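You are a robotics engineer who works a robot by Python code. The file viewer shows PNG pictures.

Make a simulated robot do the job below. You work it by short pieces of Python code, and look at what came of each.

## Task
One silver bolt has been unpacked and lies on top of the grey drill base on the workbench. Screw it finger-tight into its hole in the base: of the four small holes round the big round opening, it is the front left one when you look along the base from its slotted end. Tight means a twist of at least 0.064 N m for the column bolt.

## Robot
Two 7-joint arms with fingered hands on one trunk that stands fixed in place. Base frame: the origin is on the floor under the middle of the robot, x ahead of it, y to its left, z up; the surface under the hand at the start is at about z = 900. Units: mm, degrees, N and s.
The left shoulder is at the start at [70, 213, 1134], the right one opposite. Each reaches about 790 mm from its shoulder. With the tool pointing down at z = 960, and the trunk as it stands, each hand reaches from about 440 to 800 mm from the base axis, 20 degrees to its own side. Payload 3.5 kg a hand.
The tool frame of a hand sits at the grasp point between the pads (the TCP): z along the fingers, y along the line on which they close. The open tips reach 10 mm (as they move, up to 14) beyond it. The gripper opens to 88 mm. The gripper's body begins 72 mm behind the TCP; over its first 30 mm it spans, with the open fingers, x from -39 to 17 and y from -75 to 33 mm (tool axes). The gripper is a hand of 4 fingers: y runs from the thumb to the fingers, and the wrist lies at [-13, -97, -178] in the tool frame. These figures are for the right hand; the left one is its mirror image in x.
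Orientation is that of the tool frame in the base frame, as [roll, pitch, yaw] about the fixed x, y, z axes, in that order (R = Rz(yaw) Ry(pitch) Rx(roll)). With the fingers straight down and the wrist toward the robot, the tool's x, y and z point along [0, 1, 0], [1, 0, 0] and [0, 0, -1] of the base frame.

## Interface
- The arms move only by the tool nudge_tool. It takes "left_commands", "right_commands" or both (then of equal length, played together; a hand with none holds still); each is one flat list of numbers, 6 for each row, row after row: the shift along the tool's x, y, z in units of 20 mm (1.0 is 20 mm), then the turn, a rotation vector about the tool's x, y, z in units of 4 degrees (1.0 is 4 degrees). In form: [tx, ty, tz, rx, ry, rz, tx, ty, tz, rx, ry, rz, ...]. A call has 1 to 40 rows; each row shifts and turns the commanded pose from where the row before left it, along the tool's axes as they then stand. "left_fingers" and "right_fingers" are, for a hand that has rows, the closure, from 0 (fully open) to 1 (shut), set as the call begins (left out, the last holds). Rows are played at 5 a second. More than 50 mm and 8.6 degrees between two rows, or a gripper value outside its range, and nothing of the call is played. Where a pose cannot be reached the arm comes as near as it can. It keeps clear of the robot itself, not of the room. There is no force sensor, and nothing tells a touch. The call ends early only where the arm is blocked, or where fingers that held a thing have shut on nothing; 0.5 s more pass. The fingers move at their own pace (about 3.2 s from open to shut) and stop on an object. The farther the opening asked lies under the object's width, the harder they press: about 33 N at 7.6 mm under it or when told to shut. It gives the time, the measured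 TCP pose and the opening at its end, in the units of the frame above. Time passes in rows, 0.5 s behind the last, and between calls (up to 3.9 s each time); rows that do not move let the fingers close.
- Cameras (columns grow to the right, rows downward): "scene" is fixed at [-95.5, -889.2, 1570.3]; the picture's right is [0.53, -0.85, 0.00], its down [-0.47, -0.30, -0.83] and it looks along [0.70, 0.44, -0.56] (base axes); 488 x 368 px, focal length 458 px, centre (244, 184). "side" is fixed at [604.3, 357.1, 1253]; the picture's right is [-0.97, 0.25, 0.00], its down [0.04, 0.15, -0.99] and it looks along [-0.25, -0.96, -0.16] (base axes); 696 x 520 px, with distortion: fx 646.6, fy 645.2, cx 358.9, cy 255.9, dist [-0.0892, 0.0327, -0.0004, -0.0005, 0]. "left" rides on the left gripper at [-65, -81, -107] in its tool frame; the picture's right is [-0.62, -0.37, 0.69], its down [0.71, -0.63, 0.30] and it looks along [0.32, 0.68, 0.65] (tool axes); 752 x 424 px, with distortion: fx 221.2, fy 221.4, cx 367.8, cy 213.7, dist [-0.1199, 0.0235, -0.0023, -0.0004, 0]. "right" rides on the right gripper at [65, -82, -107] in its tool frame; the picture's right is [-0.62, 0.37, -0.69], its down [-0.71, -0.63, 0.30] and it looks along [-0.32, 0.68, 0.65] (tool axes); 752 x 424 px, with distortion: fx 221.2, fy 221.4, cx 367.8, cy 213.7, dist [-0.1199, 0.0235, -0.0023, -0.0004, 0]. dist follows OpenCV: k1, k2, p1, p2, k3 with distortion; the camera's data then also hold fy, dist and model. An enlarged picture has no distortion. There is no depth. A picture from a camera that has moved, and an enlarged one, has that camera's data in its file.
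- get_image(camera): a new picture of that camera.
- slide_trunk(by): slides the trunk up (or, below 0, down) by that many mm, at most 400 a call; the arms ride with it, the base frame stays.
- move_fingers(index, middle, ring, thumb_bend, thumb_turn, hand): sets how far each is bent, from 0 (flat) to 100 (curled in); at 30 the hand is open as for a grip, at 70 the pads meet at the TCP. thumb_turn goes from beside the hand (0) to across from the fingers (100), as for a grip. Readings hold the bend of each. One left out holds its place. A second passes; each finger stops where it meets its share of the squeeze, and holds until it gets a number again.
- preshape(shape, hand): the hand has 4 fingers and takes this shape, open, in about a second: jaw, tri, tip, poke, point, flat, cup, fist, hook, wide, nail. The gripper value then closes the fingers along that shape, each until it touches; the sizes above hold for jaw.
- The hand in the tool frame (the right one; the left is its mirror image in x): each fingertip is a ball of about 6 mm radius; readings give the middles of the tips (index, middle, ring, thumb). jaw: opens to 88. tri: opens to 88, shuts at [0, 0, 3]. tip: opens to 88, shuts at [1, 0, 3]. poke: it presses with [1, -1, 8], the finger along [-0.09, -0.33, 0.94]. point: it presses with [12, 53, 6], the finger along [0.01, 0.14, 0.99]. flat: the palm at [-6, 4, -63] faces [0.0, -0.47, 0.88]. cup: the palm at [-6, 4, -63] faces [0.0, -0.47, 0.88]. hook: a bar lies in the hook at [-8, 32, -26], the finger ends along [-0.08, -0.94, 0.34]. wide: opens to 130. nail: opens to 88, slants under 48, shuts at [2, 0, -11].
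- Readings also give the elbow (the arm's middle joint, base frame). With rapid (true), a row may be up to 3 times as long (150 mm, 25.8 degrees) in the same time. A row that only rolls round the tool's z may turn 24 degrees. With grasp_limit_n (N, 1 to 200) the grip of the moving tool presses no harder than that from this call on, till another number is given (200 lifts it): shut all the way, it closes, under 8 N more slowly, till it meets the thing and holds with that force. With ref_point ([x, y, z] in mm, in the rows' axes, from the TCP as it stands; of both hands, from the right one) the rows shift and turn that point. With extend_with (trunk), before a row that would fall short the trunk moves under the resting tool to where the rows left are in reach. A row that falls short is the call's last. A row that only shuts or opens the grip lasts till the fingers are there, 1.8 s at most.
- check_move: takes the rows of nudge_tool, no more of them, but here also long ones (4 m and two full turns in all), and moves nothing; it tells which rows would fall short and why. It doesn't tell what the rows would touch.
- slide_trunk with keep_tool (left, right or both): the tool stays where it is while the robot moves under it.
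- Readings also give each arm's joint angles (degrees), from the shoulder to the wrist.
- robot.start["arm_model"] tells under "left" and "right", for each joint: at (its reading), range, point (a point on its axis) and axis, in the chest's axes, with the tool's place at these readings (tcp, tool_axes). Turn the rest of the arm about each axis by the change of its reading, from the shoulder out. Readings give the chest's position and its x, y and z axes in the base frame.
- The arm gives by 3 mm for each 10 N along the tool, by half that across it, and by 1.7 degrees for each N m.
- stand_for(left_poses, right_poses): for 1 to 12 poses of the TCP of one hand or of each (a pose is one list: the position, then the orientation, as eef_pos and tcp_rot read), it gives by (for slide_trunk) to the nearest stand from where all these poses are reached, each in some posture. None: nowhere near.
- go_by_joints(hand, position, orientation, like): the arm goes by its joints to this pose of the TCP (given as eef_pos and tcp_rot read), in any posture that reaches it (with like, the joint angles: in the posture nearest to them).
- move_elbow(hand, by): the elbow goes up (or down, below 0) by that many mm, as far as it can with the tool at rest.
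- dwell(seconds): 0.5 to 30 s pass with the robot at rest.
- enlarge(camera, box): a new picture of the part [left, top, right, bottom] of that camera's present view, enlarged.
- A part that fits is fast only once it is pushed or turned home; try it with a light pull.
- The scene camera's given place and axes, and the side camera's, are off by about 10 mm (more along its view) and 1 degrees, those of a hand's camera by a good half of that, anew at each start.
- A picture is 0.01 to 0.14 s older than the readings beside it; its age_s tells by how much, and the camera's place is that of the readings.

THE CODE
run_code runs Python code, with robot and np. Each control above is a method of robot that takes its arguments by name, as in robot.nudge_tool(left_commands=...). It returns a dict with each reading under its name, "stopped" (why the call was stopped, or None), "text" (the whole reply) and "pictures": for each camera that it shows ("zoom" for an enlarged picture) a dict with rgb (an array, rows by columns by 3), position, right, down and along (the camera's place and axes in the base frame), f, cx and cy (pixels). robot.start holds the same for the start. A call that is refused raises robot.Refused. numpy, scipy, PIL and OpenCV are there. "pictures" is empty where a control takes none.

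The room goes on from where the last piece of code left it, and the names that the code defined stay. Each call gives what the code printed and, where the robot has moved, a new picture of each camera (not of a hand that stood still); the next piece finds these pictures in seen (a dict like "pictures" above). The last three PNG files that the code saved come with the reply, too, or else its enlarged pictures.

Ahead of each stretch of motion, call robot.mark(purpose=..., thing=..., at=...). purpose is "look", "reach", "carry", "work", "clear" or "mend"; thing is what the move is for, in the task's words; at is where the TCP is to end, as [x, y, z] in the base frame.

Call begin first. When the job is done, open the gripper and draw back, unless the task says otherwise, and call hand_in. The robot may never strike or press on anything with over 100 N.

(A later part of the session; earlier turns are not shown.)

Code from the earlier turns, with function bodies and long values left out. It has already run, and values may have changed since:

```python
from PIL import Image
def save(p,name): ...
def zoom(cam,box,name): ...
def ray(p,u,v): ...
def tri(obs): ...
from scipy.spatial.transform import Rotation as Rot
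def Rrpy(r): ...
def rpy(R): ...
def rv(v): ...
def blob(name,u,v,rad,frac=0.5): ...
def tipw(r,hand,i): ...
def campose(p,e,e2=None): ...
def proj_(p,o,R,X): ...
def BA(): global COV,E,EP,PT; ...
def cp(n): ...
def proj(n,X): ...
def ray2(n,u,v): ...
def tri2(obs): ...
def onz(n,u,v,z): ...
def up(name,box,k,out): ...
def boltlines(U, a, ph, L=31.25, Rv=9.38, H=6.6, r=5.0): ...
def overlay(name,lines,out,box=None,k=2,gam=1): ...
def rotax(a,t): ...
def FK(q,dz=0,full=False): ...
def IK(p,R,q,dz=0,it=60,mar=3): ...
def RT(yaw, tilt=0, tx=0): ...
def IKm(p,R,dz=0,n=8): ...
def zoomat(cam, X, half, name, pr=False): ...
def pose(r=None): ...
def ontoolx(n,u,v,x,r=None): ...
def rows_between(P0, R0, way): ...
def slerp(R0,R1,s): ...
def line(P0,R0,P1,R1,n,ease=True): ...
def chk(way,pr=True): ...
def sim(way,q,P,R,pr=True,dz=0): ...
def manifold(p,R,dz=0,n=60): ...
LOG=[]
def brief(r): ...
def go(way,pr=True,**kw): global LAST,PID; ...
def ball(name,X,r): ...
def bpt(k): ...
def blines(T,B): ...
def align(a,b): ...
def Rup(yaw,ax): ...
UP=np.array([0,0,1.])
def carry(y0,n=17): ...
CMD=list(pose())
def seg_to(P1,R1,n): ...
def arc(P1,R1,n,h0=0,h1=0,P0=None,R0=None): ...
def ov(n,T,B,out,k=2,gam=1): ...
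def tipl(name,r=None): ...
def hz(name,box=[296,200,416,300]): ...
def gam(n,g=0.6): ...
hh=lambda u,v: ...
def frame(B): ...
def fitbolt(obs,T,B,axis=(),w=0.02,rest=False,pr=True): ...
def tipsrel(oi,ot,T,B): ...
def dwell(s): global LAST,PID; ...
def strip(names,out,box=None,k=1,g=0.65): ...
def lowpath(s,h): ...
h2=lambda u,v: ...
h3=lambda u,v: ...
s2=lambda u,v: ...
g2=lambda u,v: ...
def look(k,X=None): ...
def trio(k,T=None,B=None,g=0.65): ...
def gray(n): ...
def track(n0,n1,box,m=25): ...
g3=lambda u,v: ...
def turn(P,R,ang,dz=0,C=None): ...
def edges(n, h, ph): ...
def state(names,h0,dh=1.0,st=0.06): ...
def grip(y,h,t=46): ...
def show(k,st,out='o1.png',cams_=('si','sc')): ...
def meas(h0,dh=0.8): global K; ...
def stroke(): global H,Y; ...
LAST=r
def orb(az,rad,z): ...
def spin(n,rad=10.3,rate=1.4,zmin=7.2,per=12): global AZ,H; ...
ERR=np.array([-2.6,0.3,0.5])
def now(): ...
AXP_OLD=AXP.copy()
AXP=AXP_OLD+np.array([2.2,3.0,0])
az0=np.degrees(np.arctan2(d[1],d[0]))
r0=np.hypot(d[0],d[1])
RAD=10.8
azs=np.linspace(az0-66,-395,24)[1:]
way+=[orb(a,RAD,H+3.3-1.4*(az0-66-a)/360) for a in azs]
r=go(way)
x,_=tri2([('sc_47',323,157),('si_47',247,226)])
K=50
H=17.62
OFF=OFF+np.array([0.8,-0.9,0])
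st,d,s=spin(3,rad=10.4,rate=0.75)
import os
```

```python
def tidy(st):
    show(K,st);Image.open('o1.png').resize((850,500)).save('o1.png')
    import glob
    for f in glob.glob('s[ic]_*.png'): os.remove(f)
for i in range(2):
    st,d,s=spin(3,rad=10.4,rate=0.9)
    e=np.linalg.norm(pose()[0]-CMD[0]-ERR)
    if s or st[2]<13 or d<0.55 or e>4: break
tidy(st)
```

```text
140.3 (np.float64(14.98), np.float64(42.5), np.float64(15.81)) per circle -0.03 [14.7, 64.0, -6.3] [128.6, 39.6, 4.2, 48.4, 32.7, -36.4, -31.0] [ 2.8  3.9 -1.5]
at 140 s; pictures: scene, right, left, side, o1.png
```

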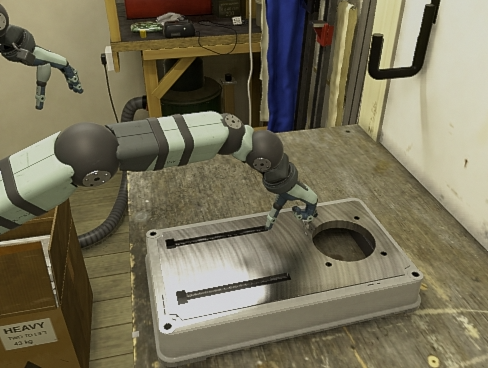

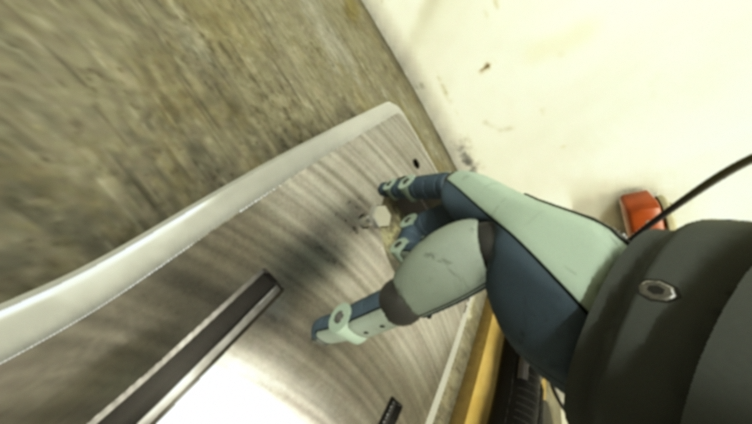

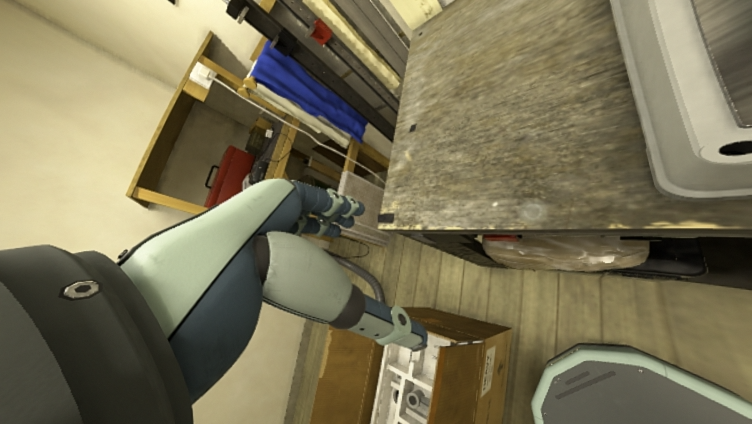

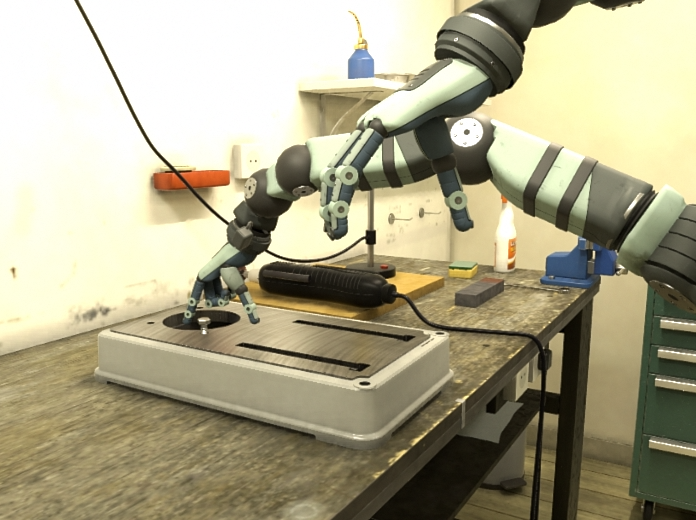

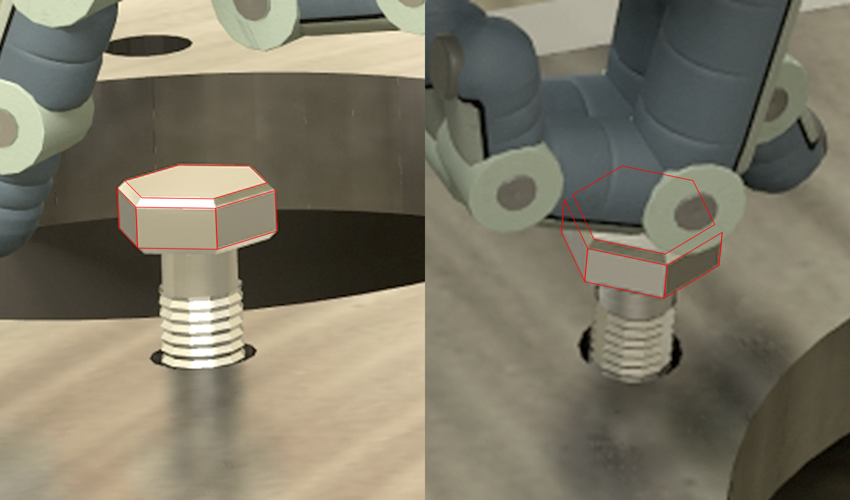

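```python
st=meas(14.9,0.8);print(st,now()[0]-CMD[0]);brief(LAST)
show(K,st)
zoomat('side',AXP+25*UP,60,'siw');zoomat('scene',AXP+25*UP,50,'scw')
for n in('si','sc'): os.remove('%s_%d.png'%(n,K))
```

```text
(np.float64(14.98), np.float64(42.5), np.float64(15.87)) [ 4.05737772  3.69974545 -1.75092856]
t 140.3 stop None pos [574.2, -584.5, 999.1] rot [-172.1, 0.2, 54.8] w 82.2
  tips [14.7, 64.0, -6.3] [0.6, -49.6, 1.4] bend [15.0, 93.0, 95.0, 35.0, 98.0] q [128.6, 39.6, 4.2, 48.4, 32.7, -36.4, -31.0] chest [5.5, -3.3, 1134.4]
at 140 s; pictures: o1.png, siw.png, scw.png
```

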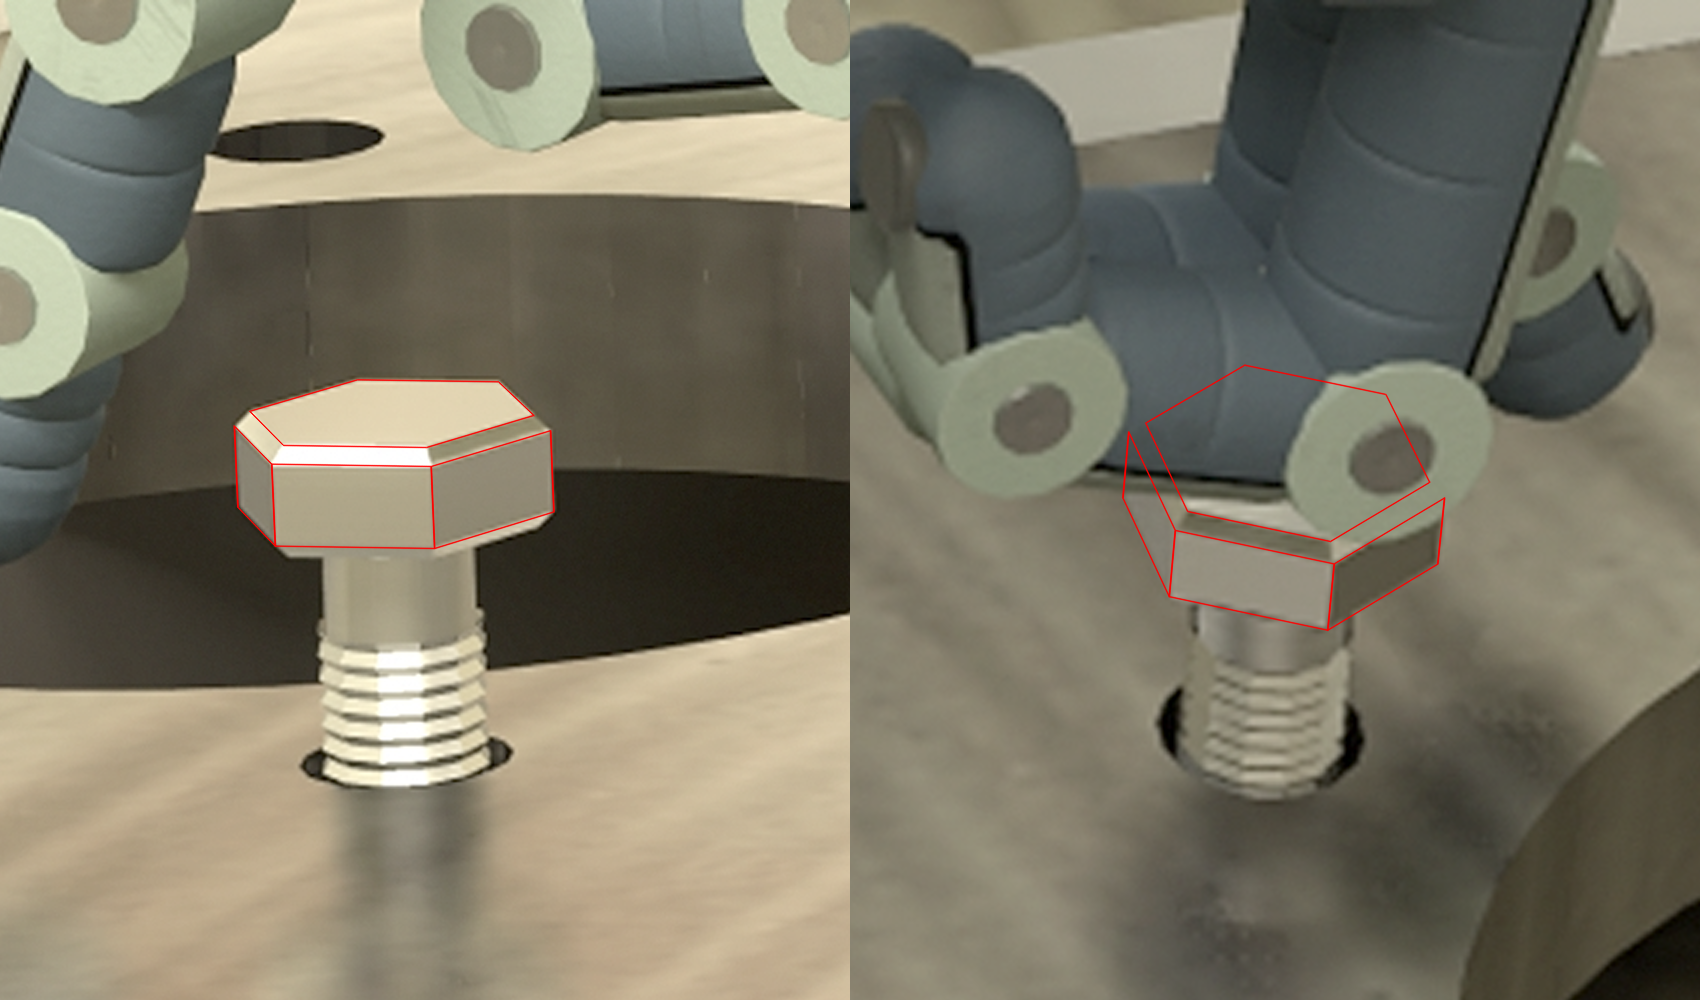

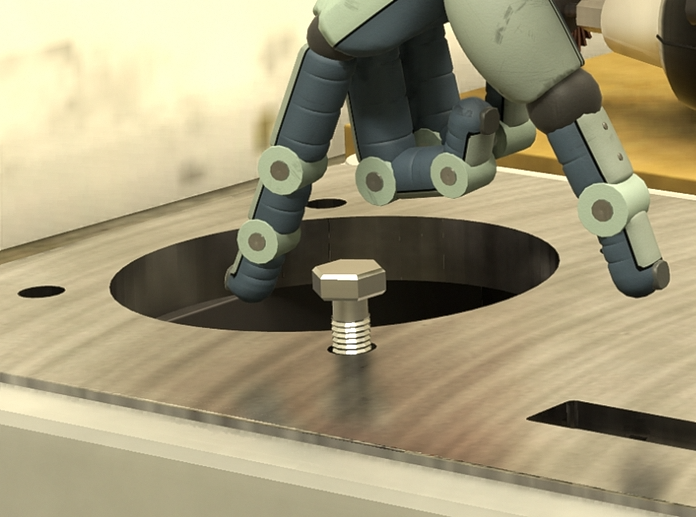

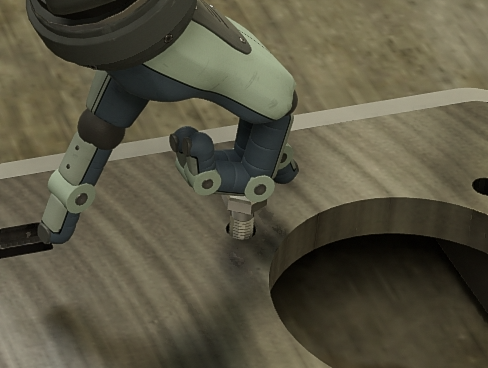

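```python
am=robot.start['arm_model']['right'];print(am)
H=14.98
def tl(y): return float(np.interp(y,[-10,0,55,125,135],[-22,-18,5,36,40]))
way=[grip(y,H,tl(y)) for y in list(range(55,136,10))+list(range(125,-20,-10))]
print(chk(way))
```

```text
{'at': [169.75, -16.11, -75.35, 110.02, -73.34, -37.58, -4.19], 'range': [[-66.0, 170.0], [-23.0, 147.0], [-147.0, 147.0], [2.0, 144.0], [-84.0, 84.0], [-115.0, 115.0], [-172.0, 172.0]], 'point': [[67.8, -144.0, 0.5], [67.8, -211.5, 0.6], [82.7, -186.8, 84.3], [126.2, -156.1, 285.9], [182.6, -372.3, 288.1], [252.3, -375.6, 269.1], [285.6, -375.7, 225.3]], 'axis': [[0.0, -1.0, 0.0013], [0.9844, -0.0002, -0.176], [0.1691, 0.2787, 0.9454], [0.94, 0.2426, -0.2397], [-0.2603, 0.0563, -0.9639], [-0.0584, -0.9974, -0.0425], [0.6051, -0.0015, -0.7962]], 'slides': [False, False, False, False, False, False, False], 'tcp': [349.9, -363.3, 91.6], 'tool_axes': [[0.0002, 1.0, -0.0017], [1.0, -0.0002, 0.0041], [0.0041, -0.0017, -1.0]]}
every row is in reach
{'stopped': None, 'text': 'every row is in reach\nright fingertips at the last pose, as now bent (base frame): [[589.0, -677.0, 1012.0], [575.0, -603.0, 1035.0], [560.0, -596.0, 1036.0], [608.0, -563.0, 1000.0]]', 'every row is in reach': '', 'right fingertips at the last pose, as now bent (base frame)': [[589.0, -677.0, 1012.0], [575.0, -603.0, 1035.0], [560.0, -596.0, 1036.0], [608.0, -563.0, 1000.0]], 'pictures': {}}
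at 140 s; pictures: scene, side
```

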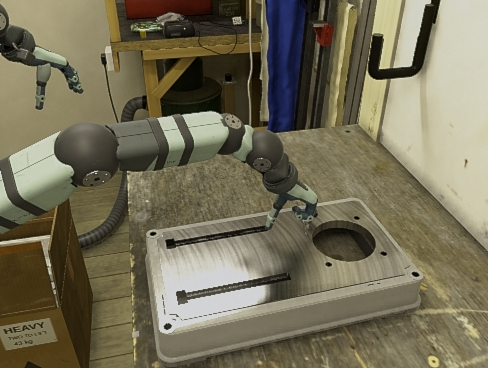

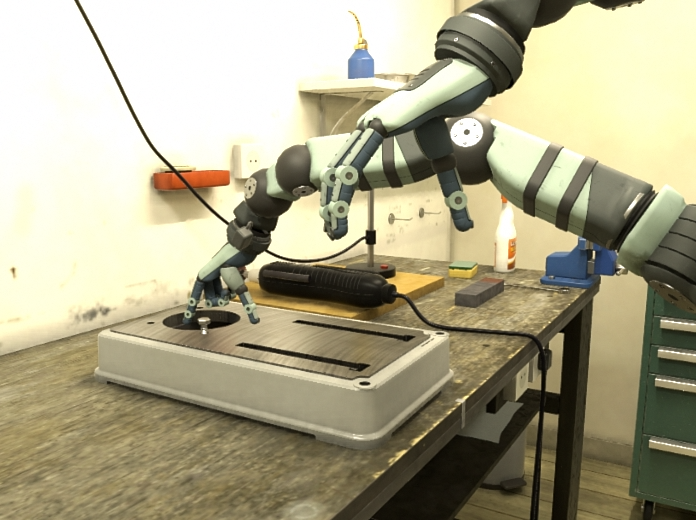

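```python
A0=np.array(am['at']);PT=np.array(am['point']);AXS=np.array(am['axis']);AXS/=np.linalg.norm(AXS,axis=1)[:,None]
print([k for k in LAST if k not in('pictures','text')])
ck=[k for k in LAST if 'chest' in k];print({k:LAST[k] for k in ck})
def fk_(q):
    P=np.array(am['tcp']);R=np.array(am['tool_axes']).T
    for i in range(6,-1,-1):
        M=rv(AXS[i]*(q[i]-A0[i]));P=PT[i]+M@(P-PT[i]);R=M@R
    return P+np.array([4,-3,1134.5]),R
q0=np.array(LAST['right_joint angles']);print(fk_(q0),pose())
def ik_(P,R,q):
    q=q.copy()
    for it in range(25):
        def e(q):
            p,r=fk_(q);return np.r_[P-p,5*np.degrees(Rot.from_matrix(R@r.T).as_rotvec())]
        e0=e(q)
        if np.linalg.norm(e0)<0.05:break
        J=np.stack([(e0-e(q+0.01*np.eye(7)[i]))/0.01 for i in range(7)],1)
        q+=J.T@np.linalg.solve(J@J.T+0.05*np.eye(6),e0)
    return q,np.linalg.norm(e0)
for prof in ([-20,8,36],[-12,10,34],[-25,5,40]):
    print(prof)
    qm=ik_(*grip(60,8,prof[1]),q0)[0]
    for ys in (range(60,131,14),range(60,-11,-14)):
        q=qm
        for y in ys:
            q,e=ik_(*grip(y,8,np.interp(y,[-5,60,125],prof)),q);print(y,q.round(0),round(e,2))
```

```text
['stopped', 'time', 'left_eef_pos', 'left_tcp_rot', 'left_gripper_width', 'left_shape', 'left_bend', 'left_fingertips', 'left_joint angles', 'left_elbow', 'right_eef_pos', 'right_tcp_rot', 'right_gripper_width', 'right_shape', 'right_bend', 'right_fingertips', 'right_joint angles', 'right_elbow', "right joints allow a turn about the tool's z of", 'trunk travel left (down, up)', 'chest position', 'chest axes']
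{'chest position': [5.5, -3.3, 1134.4], 'chest axes': [[1.0, 0.0035, -0.0048], [-0.0035, 1.0, 0.0032], [0.0048, -0.0032, 1.0]]}
(array([ 569.94286661, -585.89511747, 1006.55800557]), array([[ 0.57821711,  0.80898039, -0.10593044],
       [ 0.81587929, -0.57380299,  0.07145135],
       [-0.00298034, -0.12774079, -0.99181306]])) (array([ 574.2, -584.5,  999.1]), array([[ 0.5764288 ,  0.8091132 , -0.11430514],
       [ 0.81713992, -0.57135371,  0.07640218],
       [-0.00349065, -0.13744371, -0.99050343]]))
[-20, 8, 36]
60 [121.  38.   4.  43.  26. -30. -34.] 0.01
74 [124.  39.   1.  47.  19. -28. -45.] 0.0
88 [127.  41.  -2.  52.  11. -25. -57.] 0.0
102 [130.  43.  -6.  56.   2. -23. -69.] 0.0
116 [132.  46.  -8.  58.  -8. -23. -81.] 0.01
130 [129.  50.  -8.  53. -19. -30. -91.] 0.02
60 [121.  38.   4.  43.  26. -30. -34.] 0.01
46 [119.  37.   7.  40.  33. -30. -23.] 0.01
32 [118.  36.  10.  38.  39. -28. -12.] 0.01
18 [117.  36.  14.  38.  46. -23.  -0.] 0.01
4 [116.  35.  18.  39.  53. -18.  12.] 0.02
-10 [109.  30.  18.  29.  60. -21.  23.] 0.03
[-12, 10, 34]
60 [121.  37.   3.  43.  27. -29. -34.] 0.0
74 [124.  38.   0.  48.  19. -27. -45.] 0.0
88 [127.  41.  -2.  53.  11. -25. -57.] 0.0
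102 [130.  43.  -5.  56.   2. -24. -69.] 0.0
116 [131.  46.  -8.  56.  -8. -26. -80.] 0.01
130 [127.  50.  -6.  50. -19. -33. -90.] 0.02
60 [121.  37.   3.  43.  27. -29. -34.] 0.0
46 [117.  35.   5.  38.  34. -31. -23.] 0.02
32 [113.  33.   7.  32.  41. -33. -12.] 0.04
18 [109.  30.   6.  25.  46. -36.  -1.] 0.02
4 [104.  27.   1.  18.  49. -43.  14.] 0.02
-10 [ 99.  24. -16.  15.  41. -57.  41.] 0.03
[-25, 5, 40]
60 [121.  39.   5.  42.  25. -31. -34.] 0.01
74 [124.  40.   2.  46.  18. -29. -45.] 0.03
88 [127.  41.  -2.  52.  11. -25. -57.] 0.0
102 [131.  43.  -6.  58.   3. -21. -70.] 0.0
116 [134.  45. -10.  62.  -8. -18. -83.] 0.01
130 [132.  50. -11.  58. -20. -23. -94.] 0.01
60 [121.  39.   5.  42.  25. -31. -34.] 0.01
46 [120.  39.   9.  41.  31. -29. -23.] 0.0
32 [121.  40.  13.  43.  38. -24. -11.] 0.05
18 [121.  40.  17.  46.  45. -17.   1.] 0.0
4 [121.  40.  21.  48.  51.  -9.  15.] 0.01
-10 [116.  36.  24.  43.  59.  -7.  28.] 0.03
at 140 s; pictures: none, as the robot has not moved
```

```python
def tl(y): return 8+(y-60)*28/65
def g2(y,h):
    t=tl(y);return grip(y,max(h,HMIN),t)
HMIN=4.2
P1,R1=g2(72.5,H)
robot.mark(purpose='reach',thing='silver bolt',at=[float(x) for x in P1])
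ss=[0.2,0.42,0.6,0.74,0.85,0.92,0.96,0.99,1,1]
way=[(CMD[0]+(P1-CMD[0])*s,slerp(CMD[1],R1,(i+1)/len(ss))) for i,s in enumerate(ss)]
r=go(way,right_fingers=0.72)
st=meas(H,0.6);print(st)
tidy(st)
```

```text
t 142.8 stop None pos [598.2, -608.2, 999.1] rot [179.5, 13.3, 72.3] w 24.2
  tips [0.9, 14.4, 3.1] [1.1, -13.5, 1.1] bend [62.0, 94.0, 96.0, 60.0, 100.0] q [127.3, 38.9, 0.1, 49.8, 20.4, -27.2, -44.5] chest [3.5, -3.1, 1132.9]
  err [-2.6  0.9  0.9] [-0.07 -0.49 -0.08]
(np.float64(15.06), np.float64(39.0), np.float64(17.21))
at 143 s; pictures: scene, right, left, side, o1.png
```

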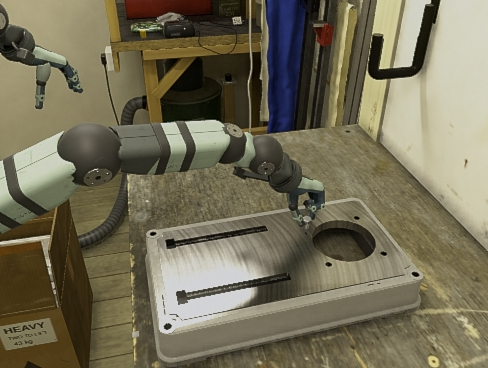

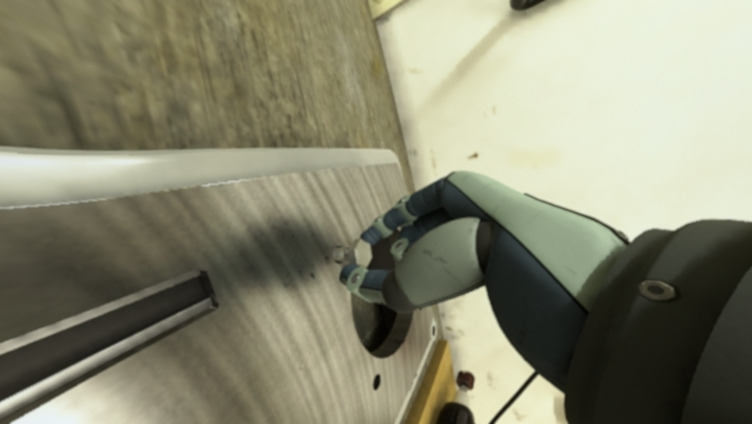

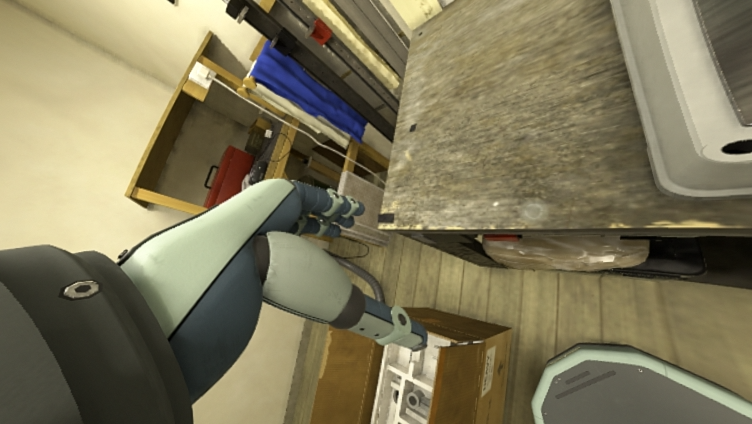

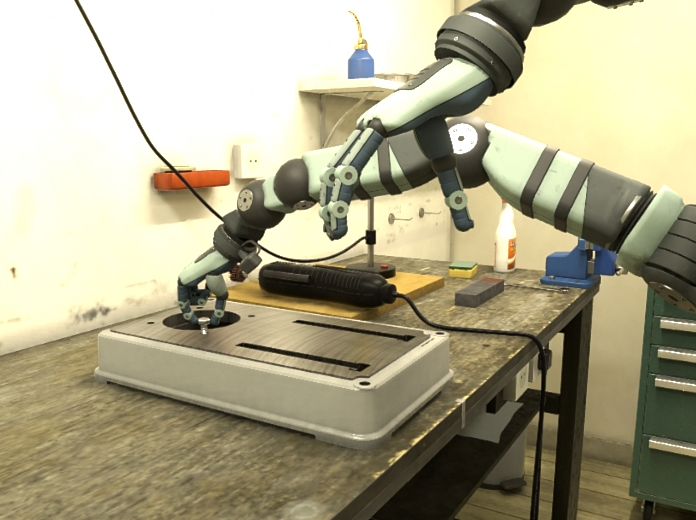

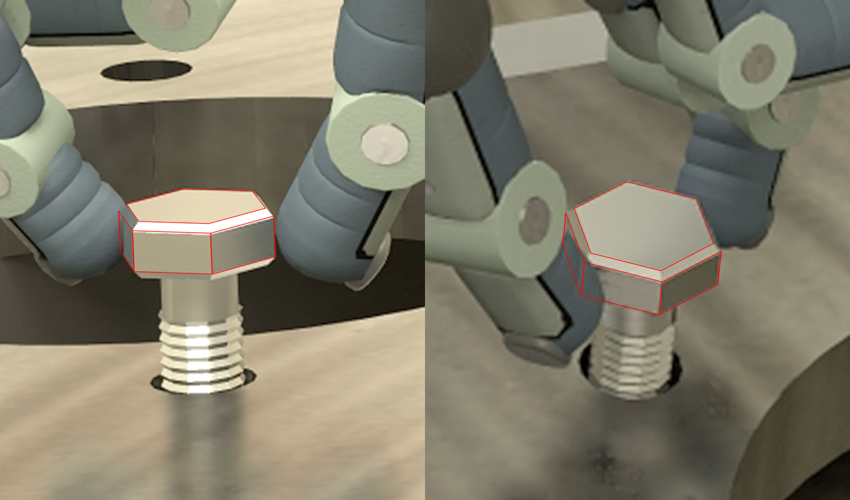

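```python
H=15.02
ys=[71.5,70]+list(np.linspace(70,-3,11)[1:])
way=[g2(y,H-(72-y)/240) for y in ys]
robot.mark(purpose='work',thing='silver bolt',at=[float(x) for x in way[-1][0]])
r=go(way,right_fingers=1.0);Y=-3
st=meas(H-0.25,0.7);print(st)
tidy(st)
```

```text
t 145.7 stop None pos [596.6, -607.5, 998.7] rot [-180.0, -19.3, -3.2] w 12.7
  tips [0.9, 11.7, 2.5] [-1.7, -12.4, 1.8] bend [63.0, 100.0, 100.0, 64.0, 100.0] q [118.3, 34.5, 17.6, 41.3, 56.1, -15.6, 20.1] chest [3.7, -2.9, 1132.9]
  err [-3.2  1.9  1. ] [-0.01 -0.16 -0.2 ]
(np.float64(14.75), np.float64(35.0), np.float64(10.12))
at 146 s; pictures: scene, right, side, o1.png
```

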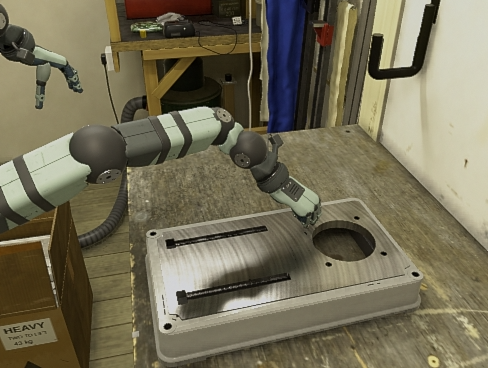

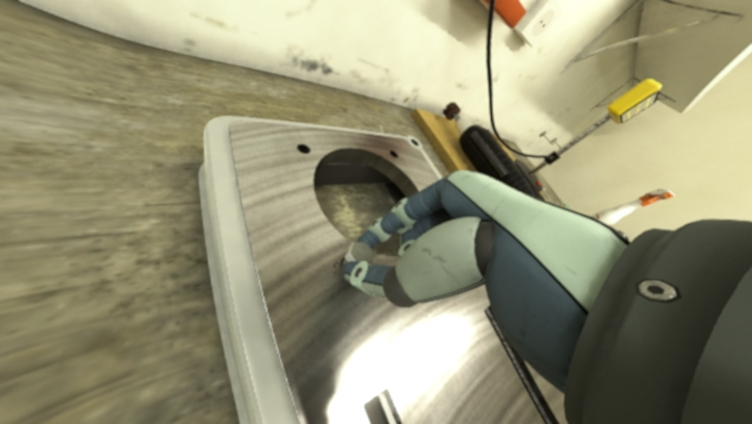

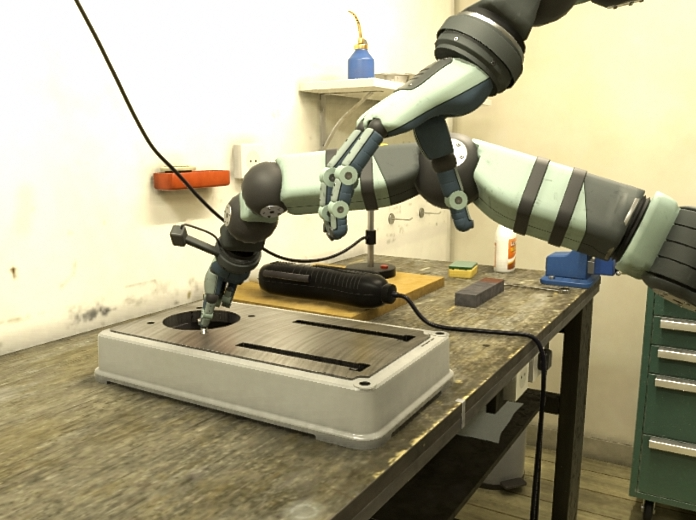

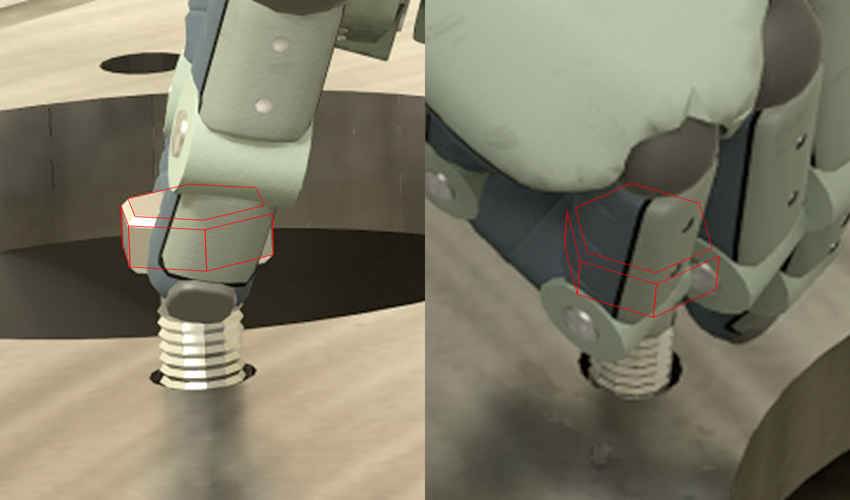

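```python
def back(y1=125,n=None):
    global H,Y
    n=n or int(np.ceil((y1-Y-2)/7.8))
    r=go([g2(y,H) for y in np.linspace(Y+2,y1,n+1)],pr=False,right_fingers=0.72);Y=y1
    st=meas(H,0.8);print('top',r['time'],[float(x) for x in st],r['right_gripper_width'],r['right_joint angles'],(pose()[0]-CMD[0]).round(1))
    return st,r
def fwd(y1=-3,**kw):
    global H,Y
    n=int(np.ceil((Y-2-y1)/7.88));y0=Y
    ys=[Y-0.5,Y-2]+list(np.linspace(Y-2,y1,n+1)[1:])
    r=go([g2(y,H-(y0-y)/240) for y in ys],pr=False,right_fingers=1.0,**kw);Y=y1;H-=(y0-y1-8)/240
    print('  end',r['time'],r['right_gripper_width'],r['right_fingertips'][0],r['right_fingertips'][3],r['right_joint angles'],(pose()[0]-CMD[0]).round(1))
    return r
st,r=back();tidy(st)
```

```text
top 149.8 [14.78, 31.5, 12.85] 25.7 [135.6, 48.1, -11.0, 60.0, -14.0, -24.3, -90.0] [-3.2  0.2  0.2]
at 150 s; pictures: scene, right, side, o1.png
```

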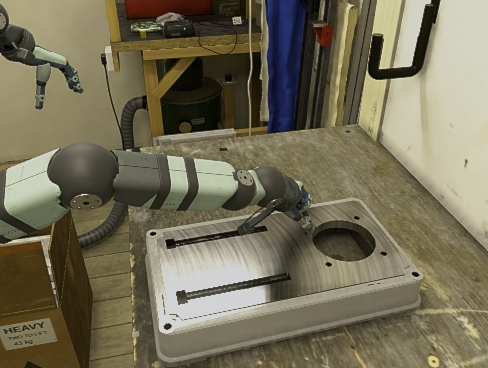

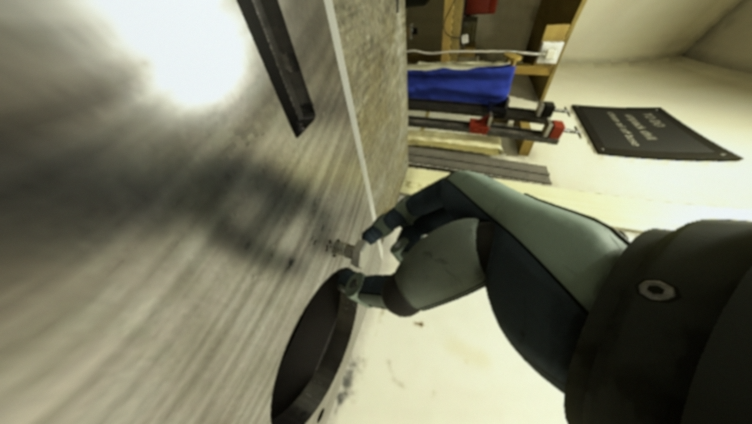

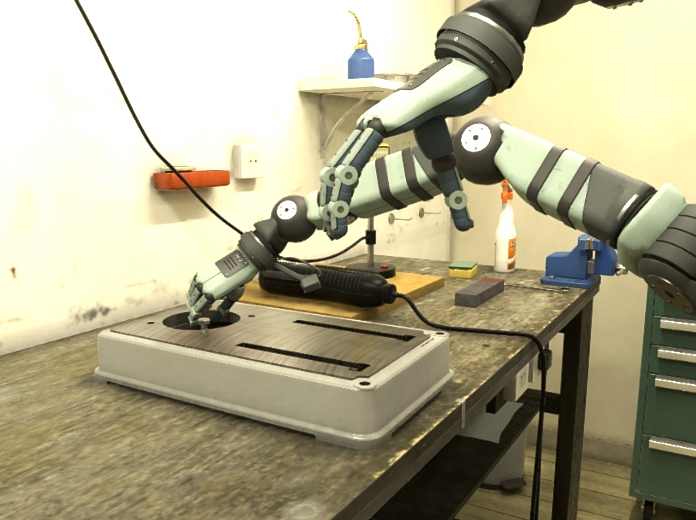

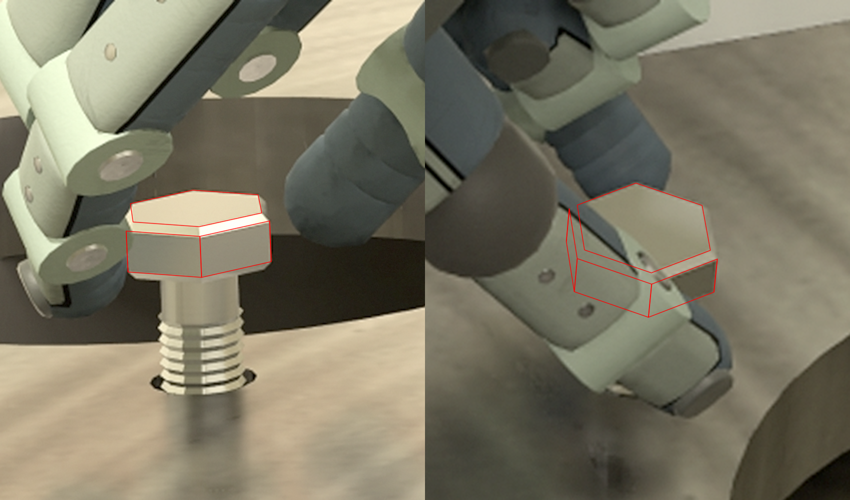

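```python
H=14.77
def run(n,hstop=0.0):
    global H
    for i in range(n):
        h0=H
        r=fwd()
        if r['stopped']: return None
        st,r=back()
        H=float(st[0])
        if r['stopped'] or st[2]<10.5 or abs(h0-H-0.5)>0.2 or abs((st[1]-33+30)%60-30)>12 or H<hstop: print('break');break
    return st
st=run(2);tidy(st)
```

```text
end 154.0 9.1 [1.1, 11.4, 4.1] [-5.9, -9.8, 0.5] [119.3, 35.0, 17.0, 43.2, 55.8, -14.8, 20.6] [-5.4  0.4  1.3]
top 158.0 [14.51, 34.0, 12.96] 25.8 [135.7, 48.1, -11.1, 60.3, -14.2, -24.2, -90.1] [-3.3  1.8  2.5]
break
at 158 s; pictures: scene, side, o1.png
```

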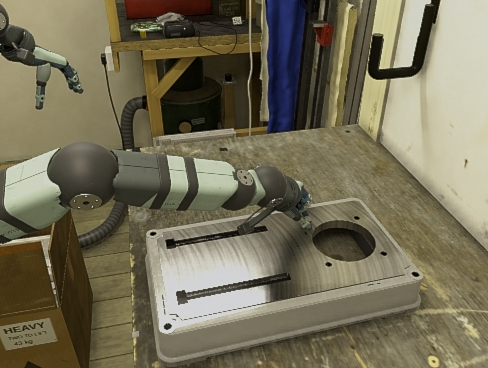

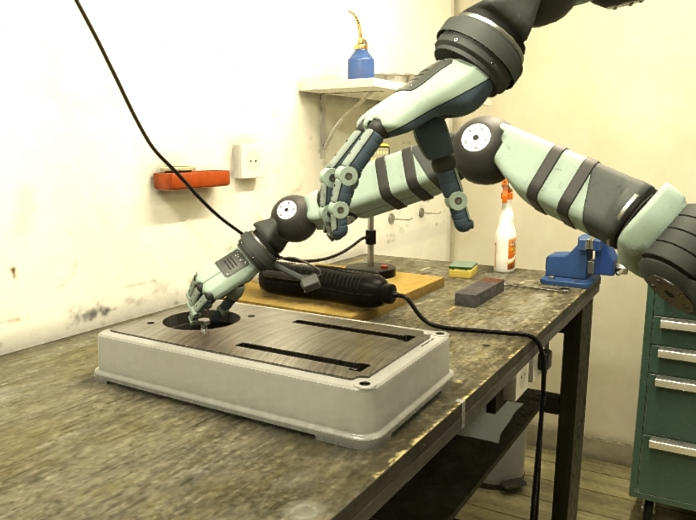

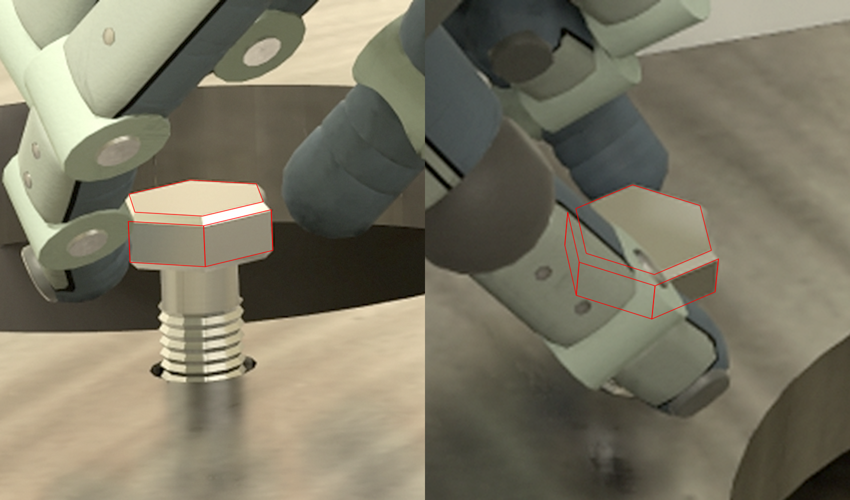

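```python
print(now()[0]-CMD[0])
r=fwd(60);st1=meas(H,0.6);print(st1);show(K,st1,'a.png')
y0=Y;ys=np.linspace(Y,-3,9)[1:]
r=go([g2(y,H-(y0-y)/240) for y in ys]);Y=-3;H-=0.25
st=meas(H,0.6);print(st);show(K,st,'b.png')
Image.fromarray(np.vstack([np.array(Image.open(f))[150:900] for f in('a.png','b.png')])).save('o1.png')
import glob
for f in glob.glob('s[ic]_*.png')+['a.png','b.png']: os.remove(f)
```

```text
[-3.70501694  2.06074409 -0.03433917]
  end 160.5 9.7 [1.6, 9.0, 2.7] [3.1, -8.1, 0.7] [124.8, 37.6, 2.4, 46.2, 25.7, -29.1, -33.6] [2.7 7.2 3.1]
(np.float64(14.55), np.float64(34.0), np.float64(12.0))
t 162.4 stop None pos [608.7, -605.9, 1000.1] rot [180.0, -20.1, -2.4] w 6.5
  tips [1.0, 5.5, 1.7] [2.3, -5.1, 1.2] bend [71.0, 100.0, 100.0, 68.0, 100.0] q [119.1, 34.4, 17.1, 42.0, 54.9, -15.5, 20.8] chest [9.5, -2.6, 1133.6]
  err [8.9 3.5 3.1] [-0.05 -0.96  0.6 ]
(np.float64(14.58), np.float64(33.5), np.float64(12.23))
at 162 s; pictures: scene, right, left, side, o1.png
```

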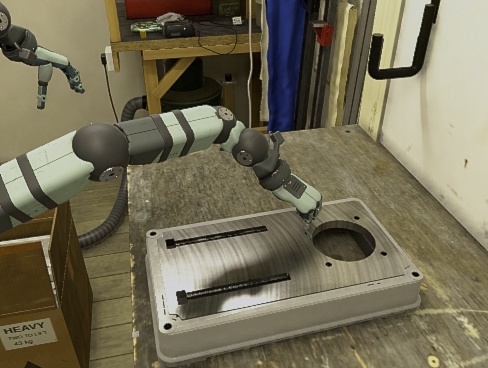

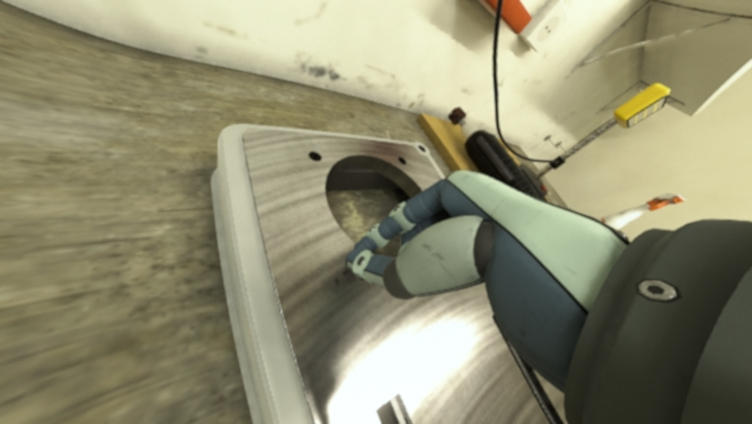

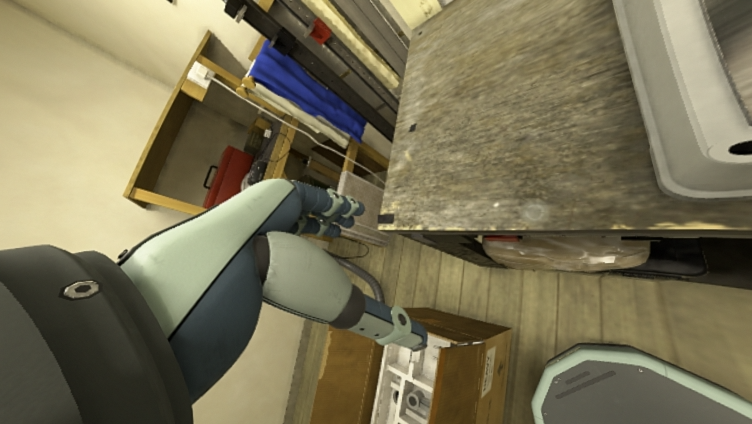

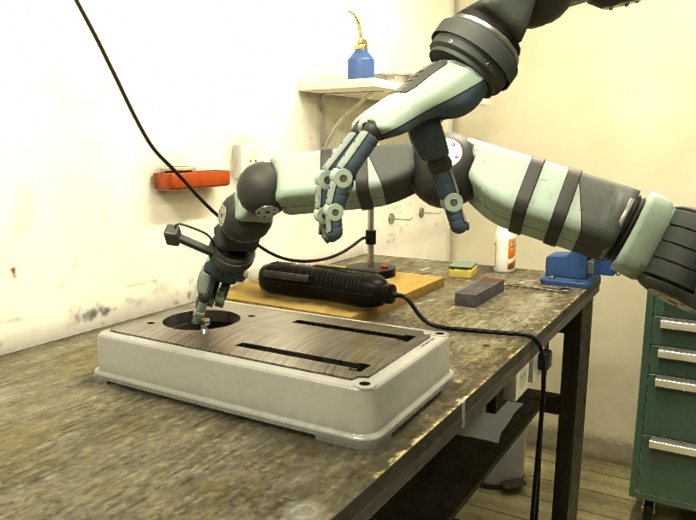

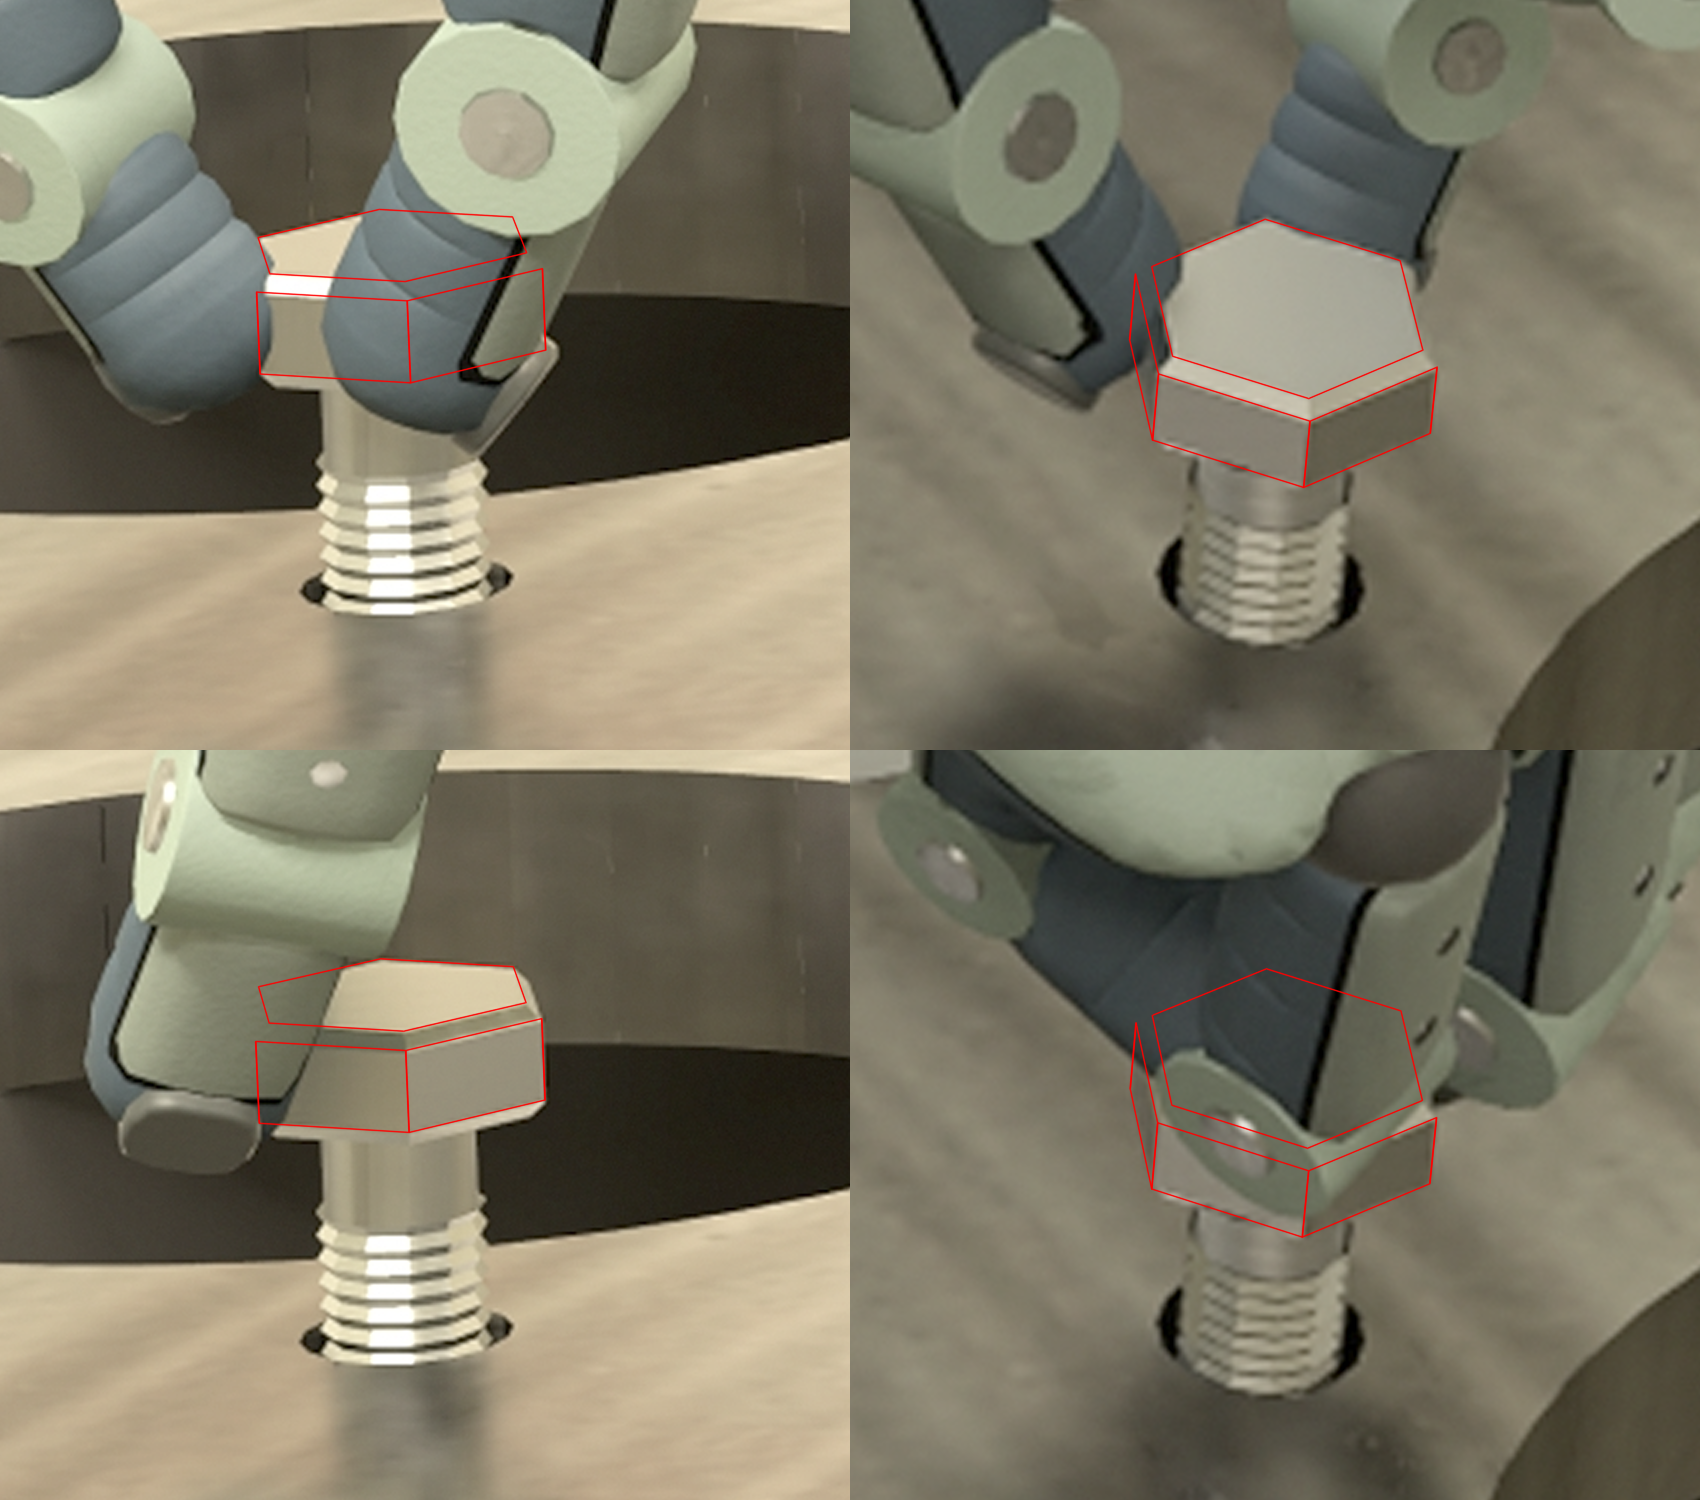

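```python
H=14.55
way=[g2(-3,H),g2(-2.5,H),g2(-1,H)]+[g2(y,H) for y in np.linspace(-1,63,10)[1:]]
robot.mark(purpose='work',thing='silver bolt',at=[float(x) for x in way[-1][0]])
r=go(way,right_fingers=0.72);Y=63
st=meas(H,0.6);print(st);tidy(st)
```

```text
t 165.8 stop None pos [597.2, -607.2, 999.8] rot [179.7, 9.4, 62.8] w 25.3
  tips [-0.2, 17.3, 3.5] [-0.3, -19.4, 3.5] bend [58.0, 93.0, 95.0, 59.0, 100.0] q [125.9, 37.3, -0.2, 47.9, 23.5, -28.6, -34.7] chest [4.1, -1.9, 1134.3]
  err [-3.6  2.   2.1] [-0.23 -0.21 -0.15]
(np.float64(14.55), np.float64(33.5), np.float64(17.66))
at 166 s; pictures: scene, right, left, side, o1.png
```

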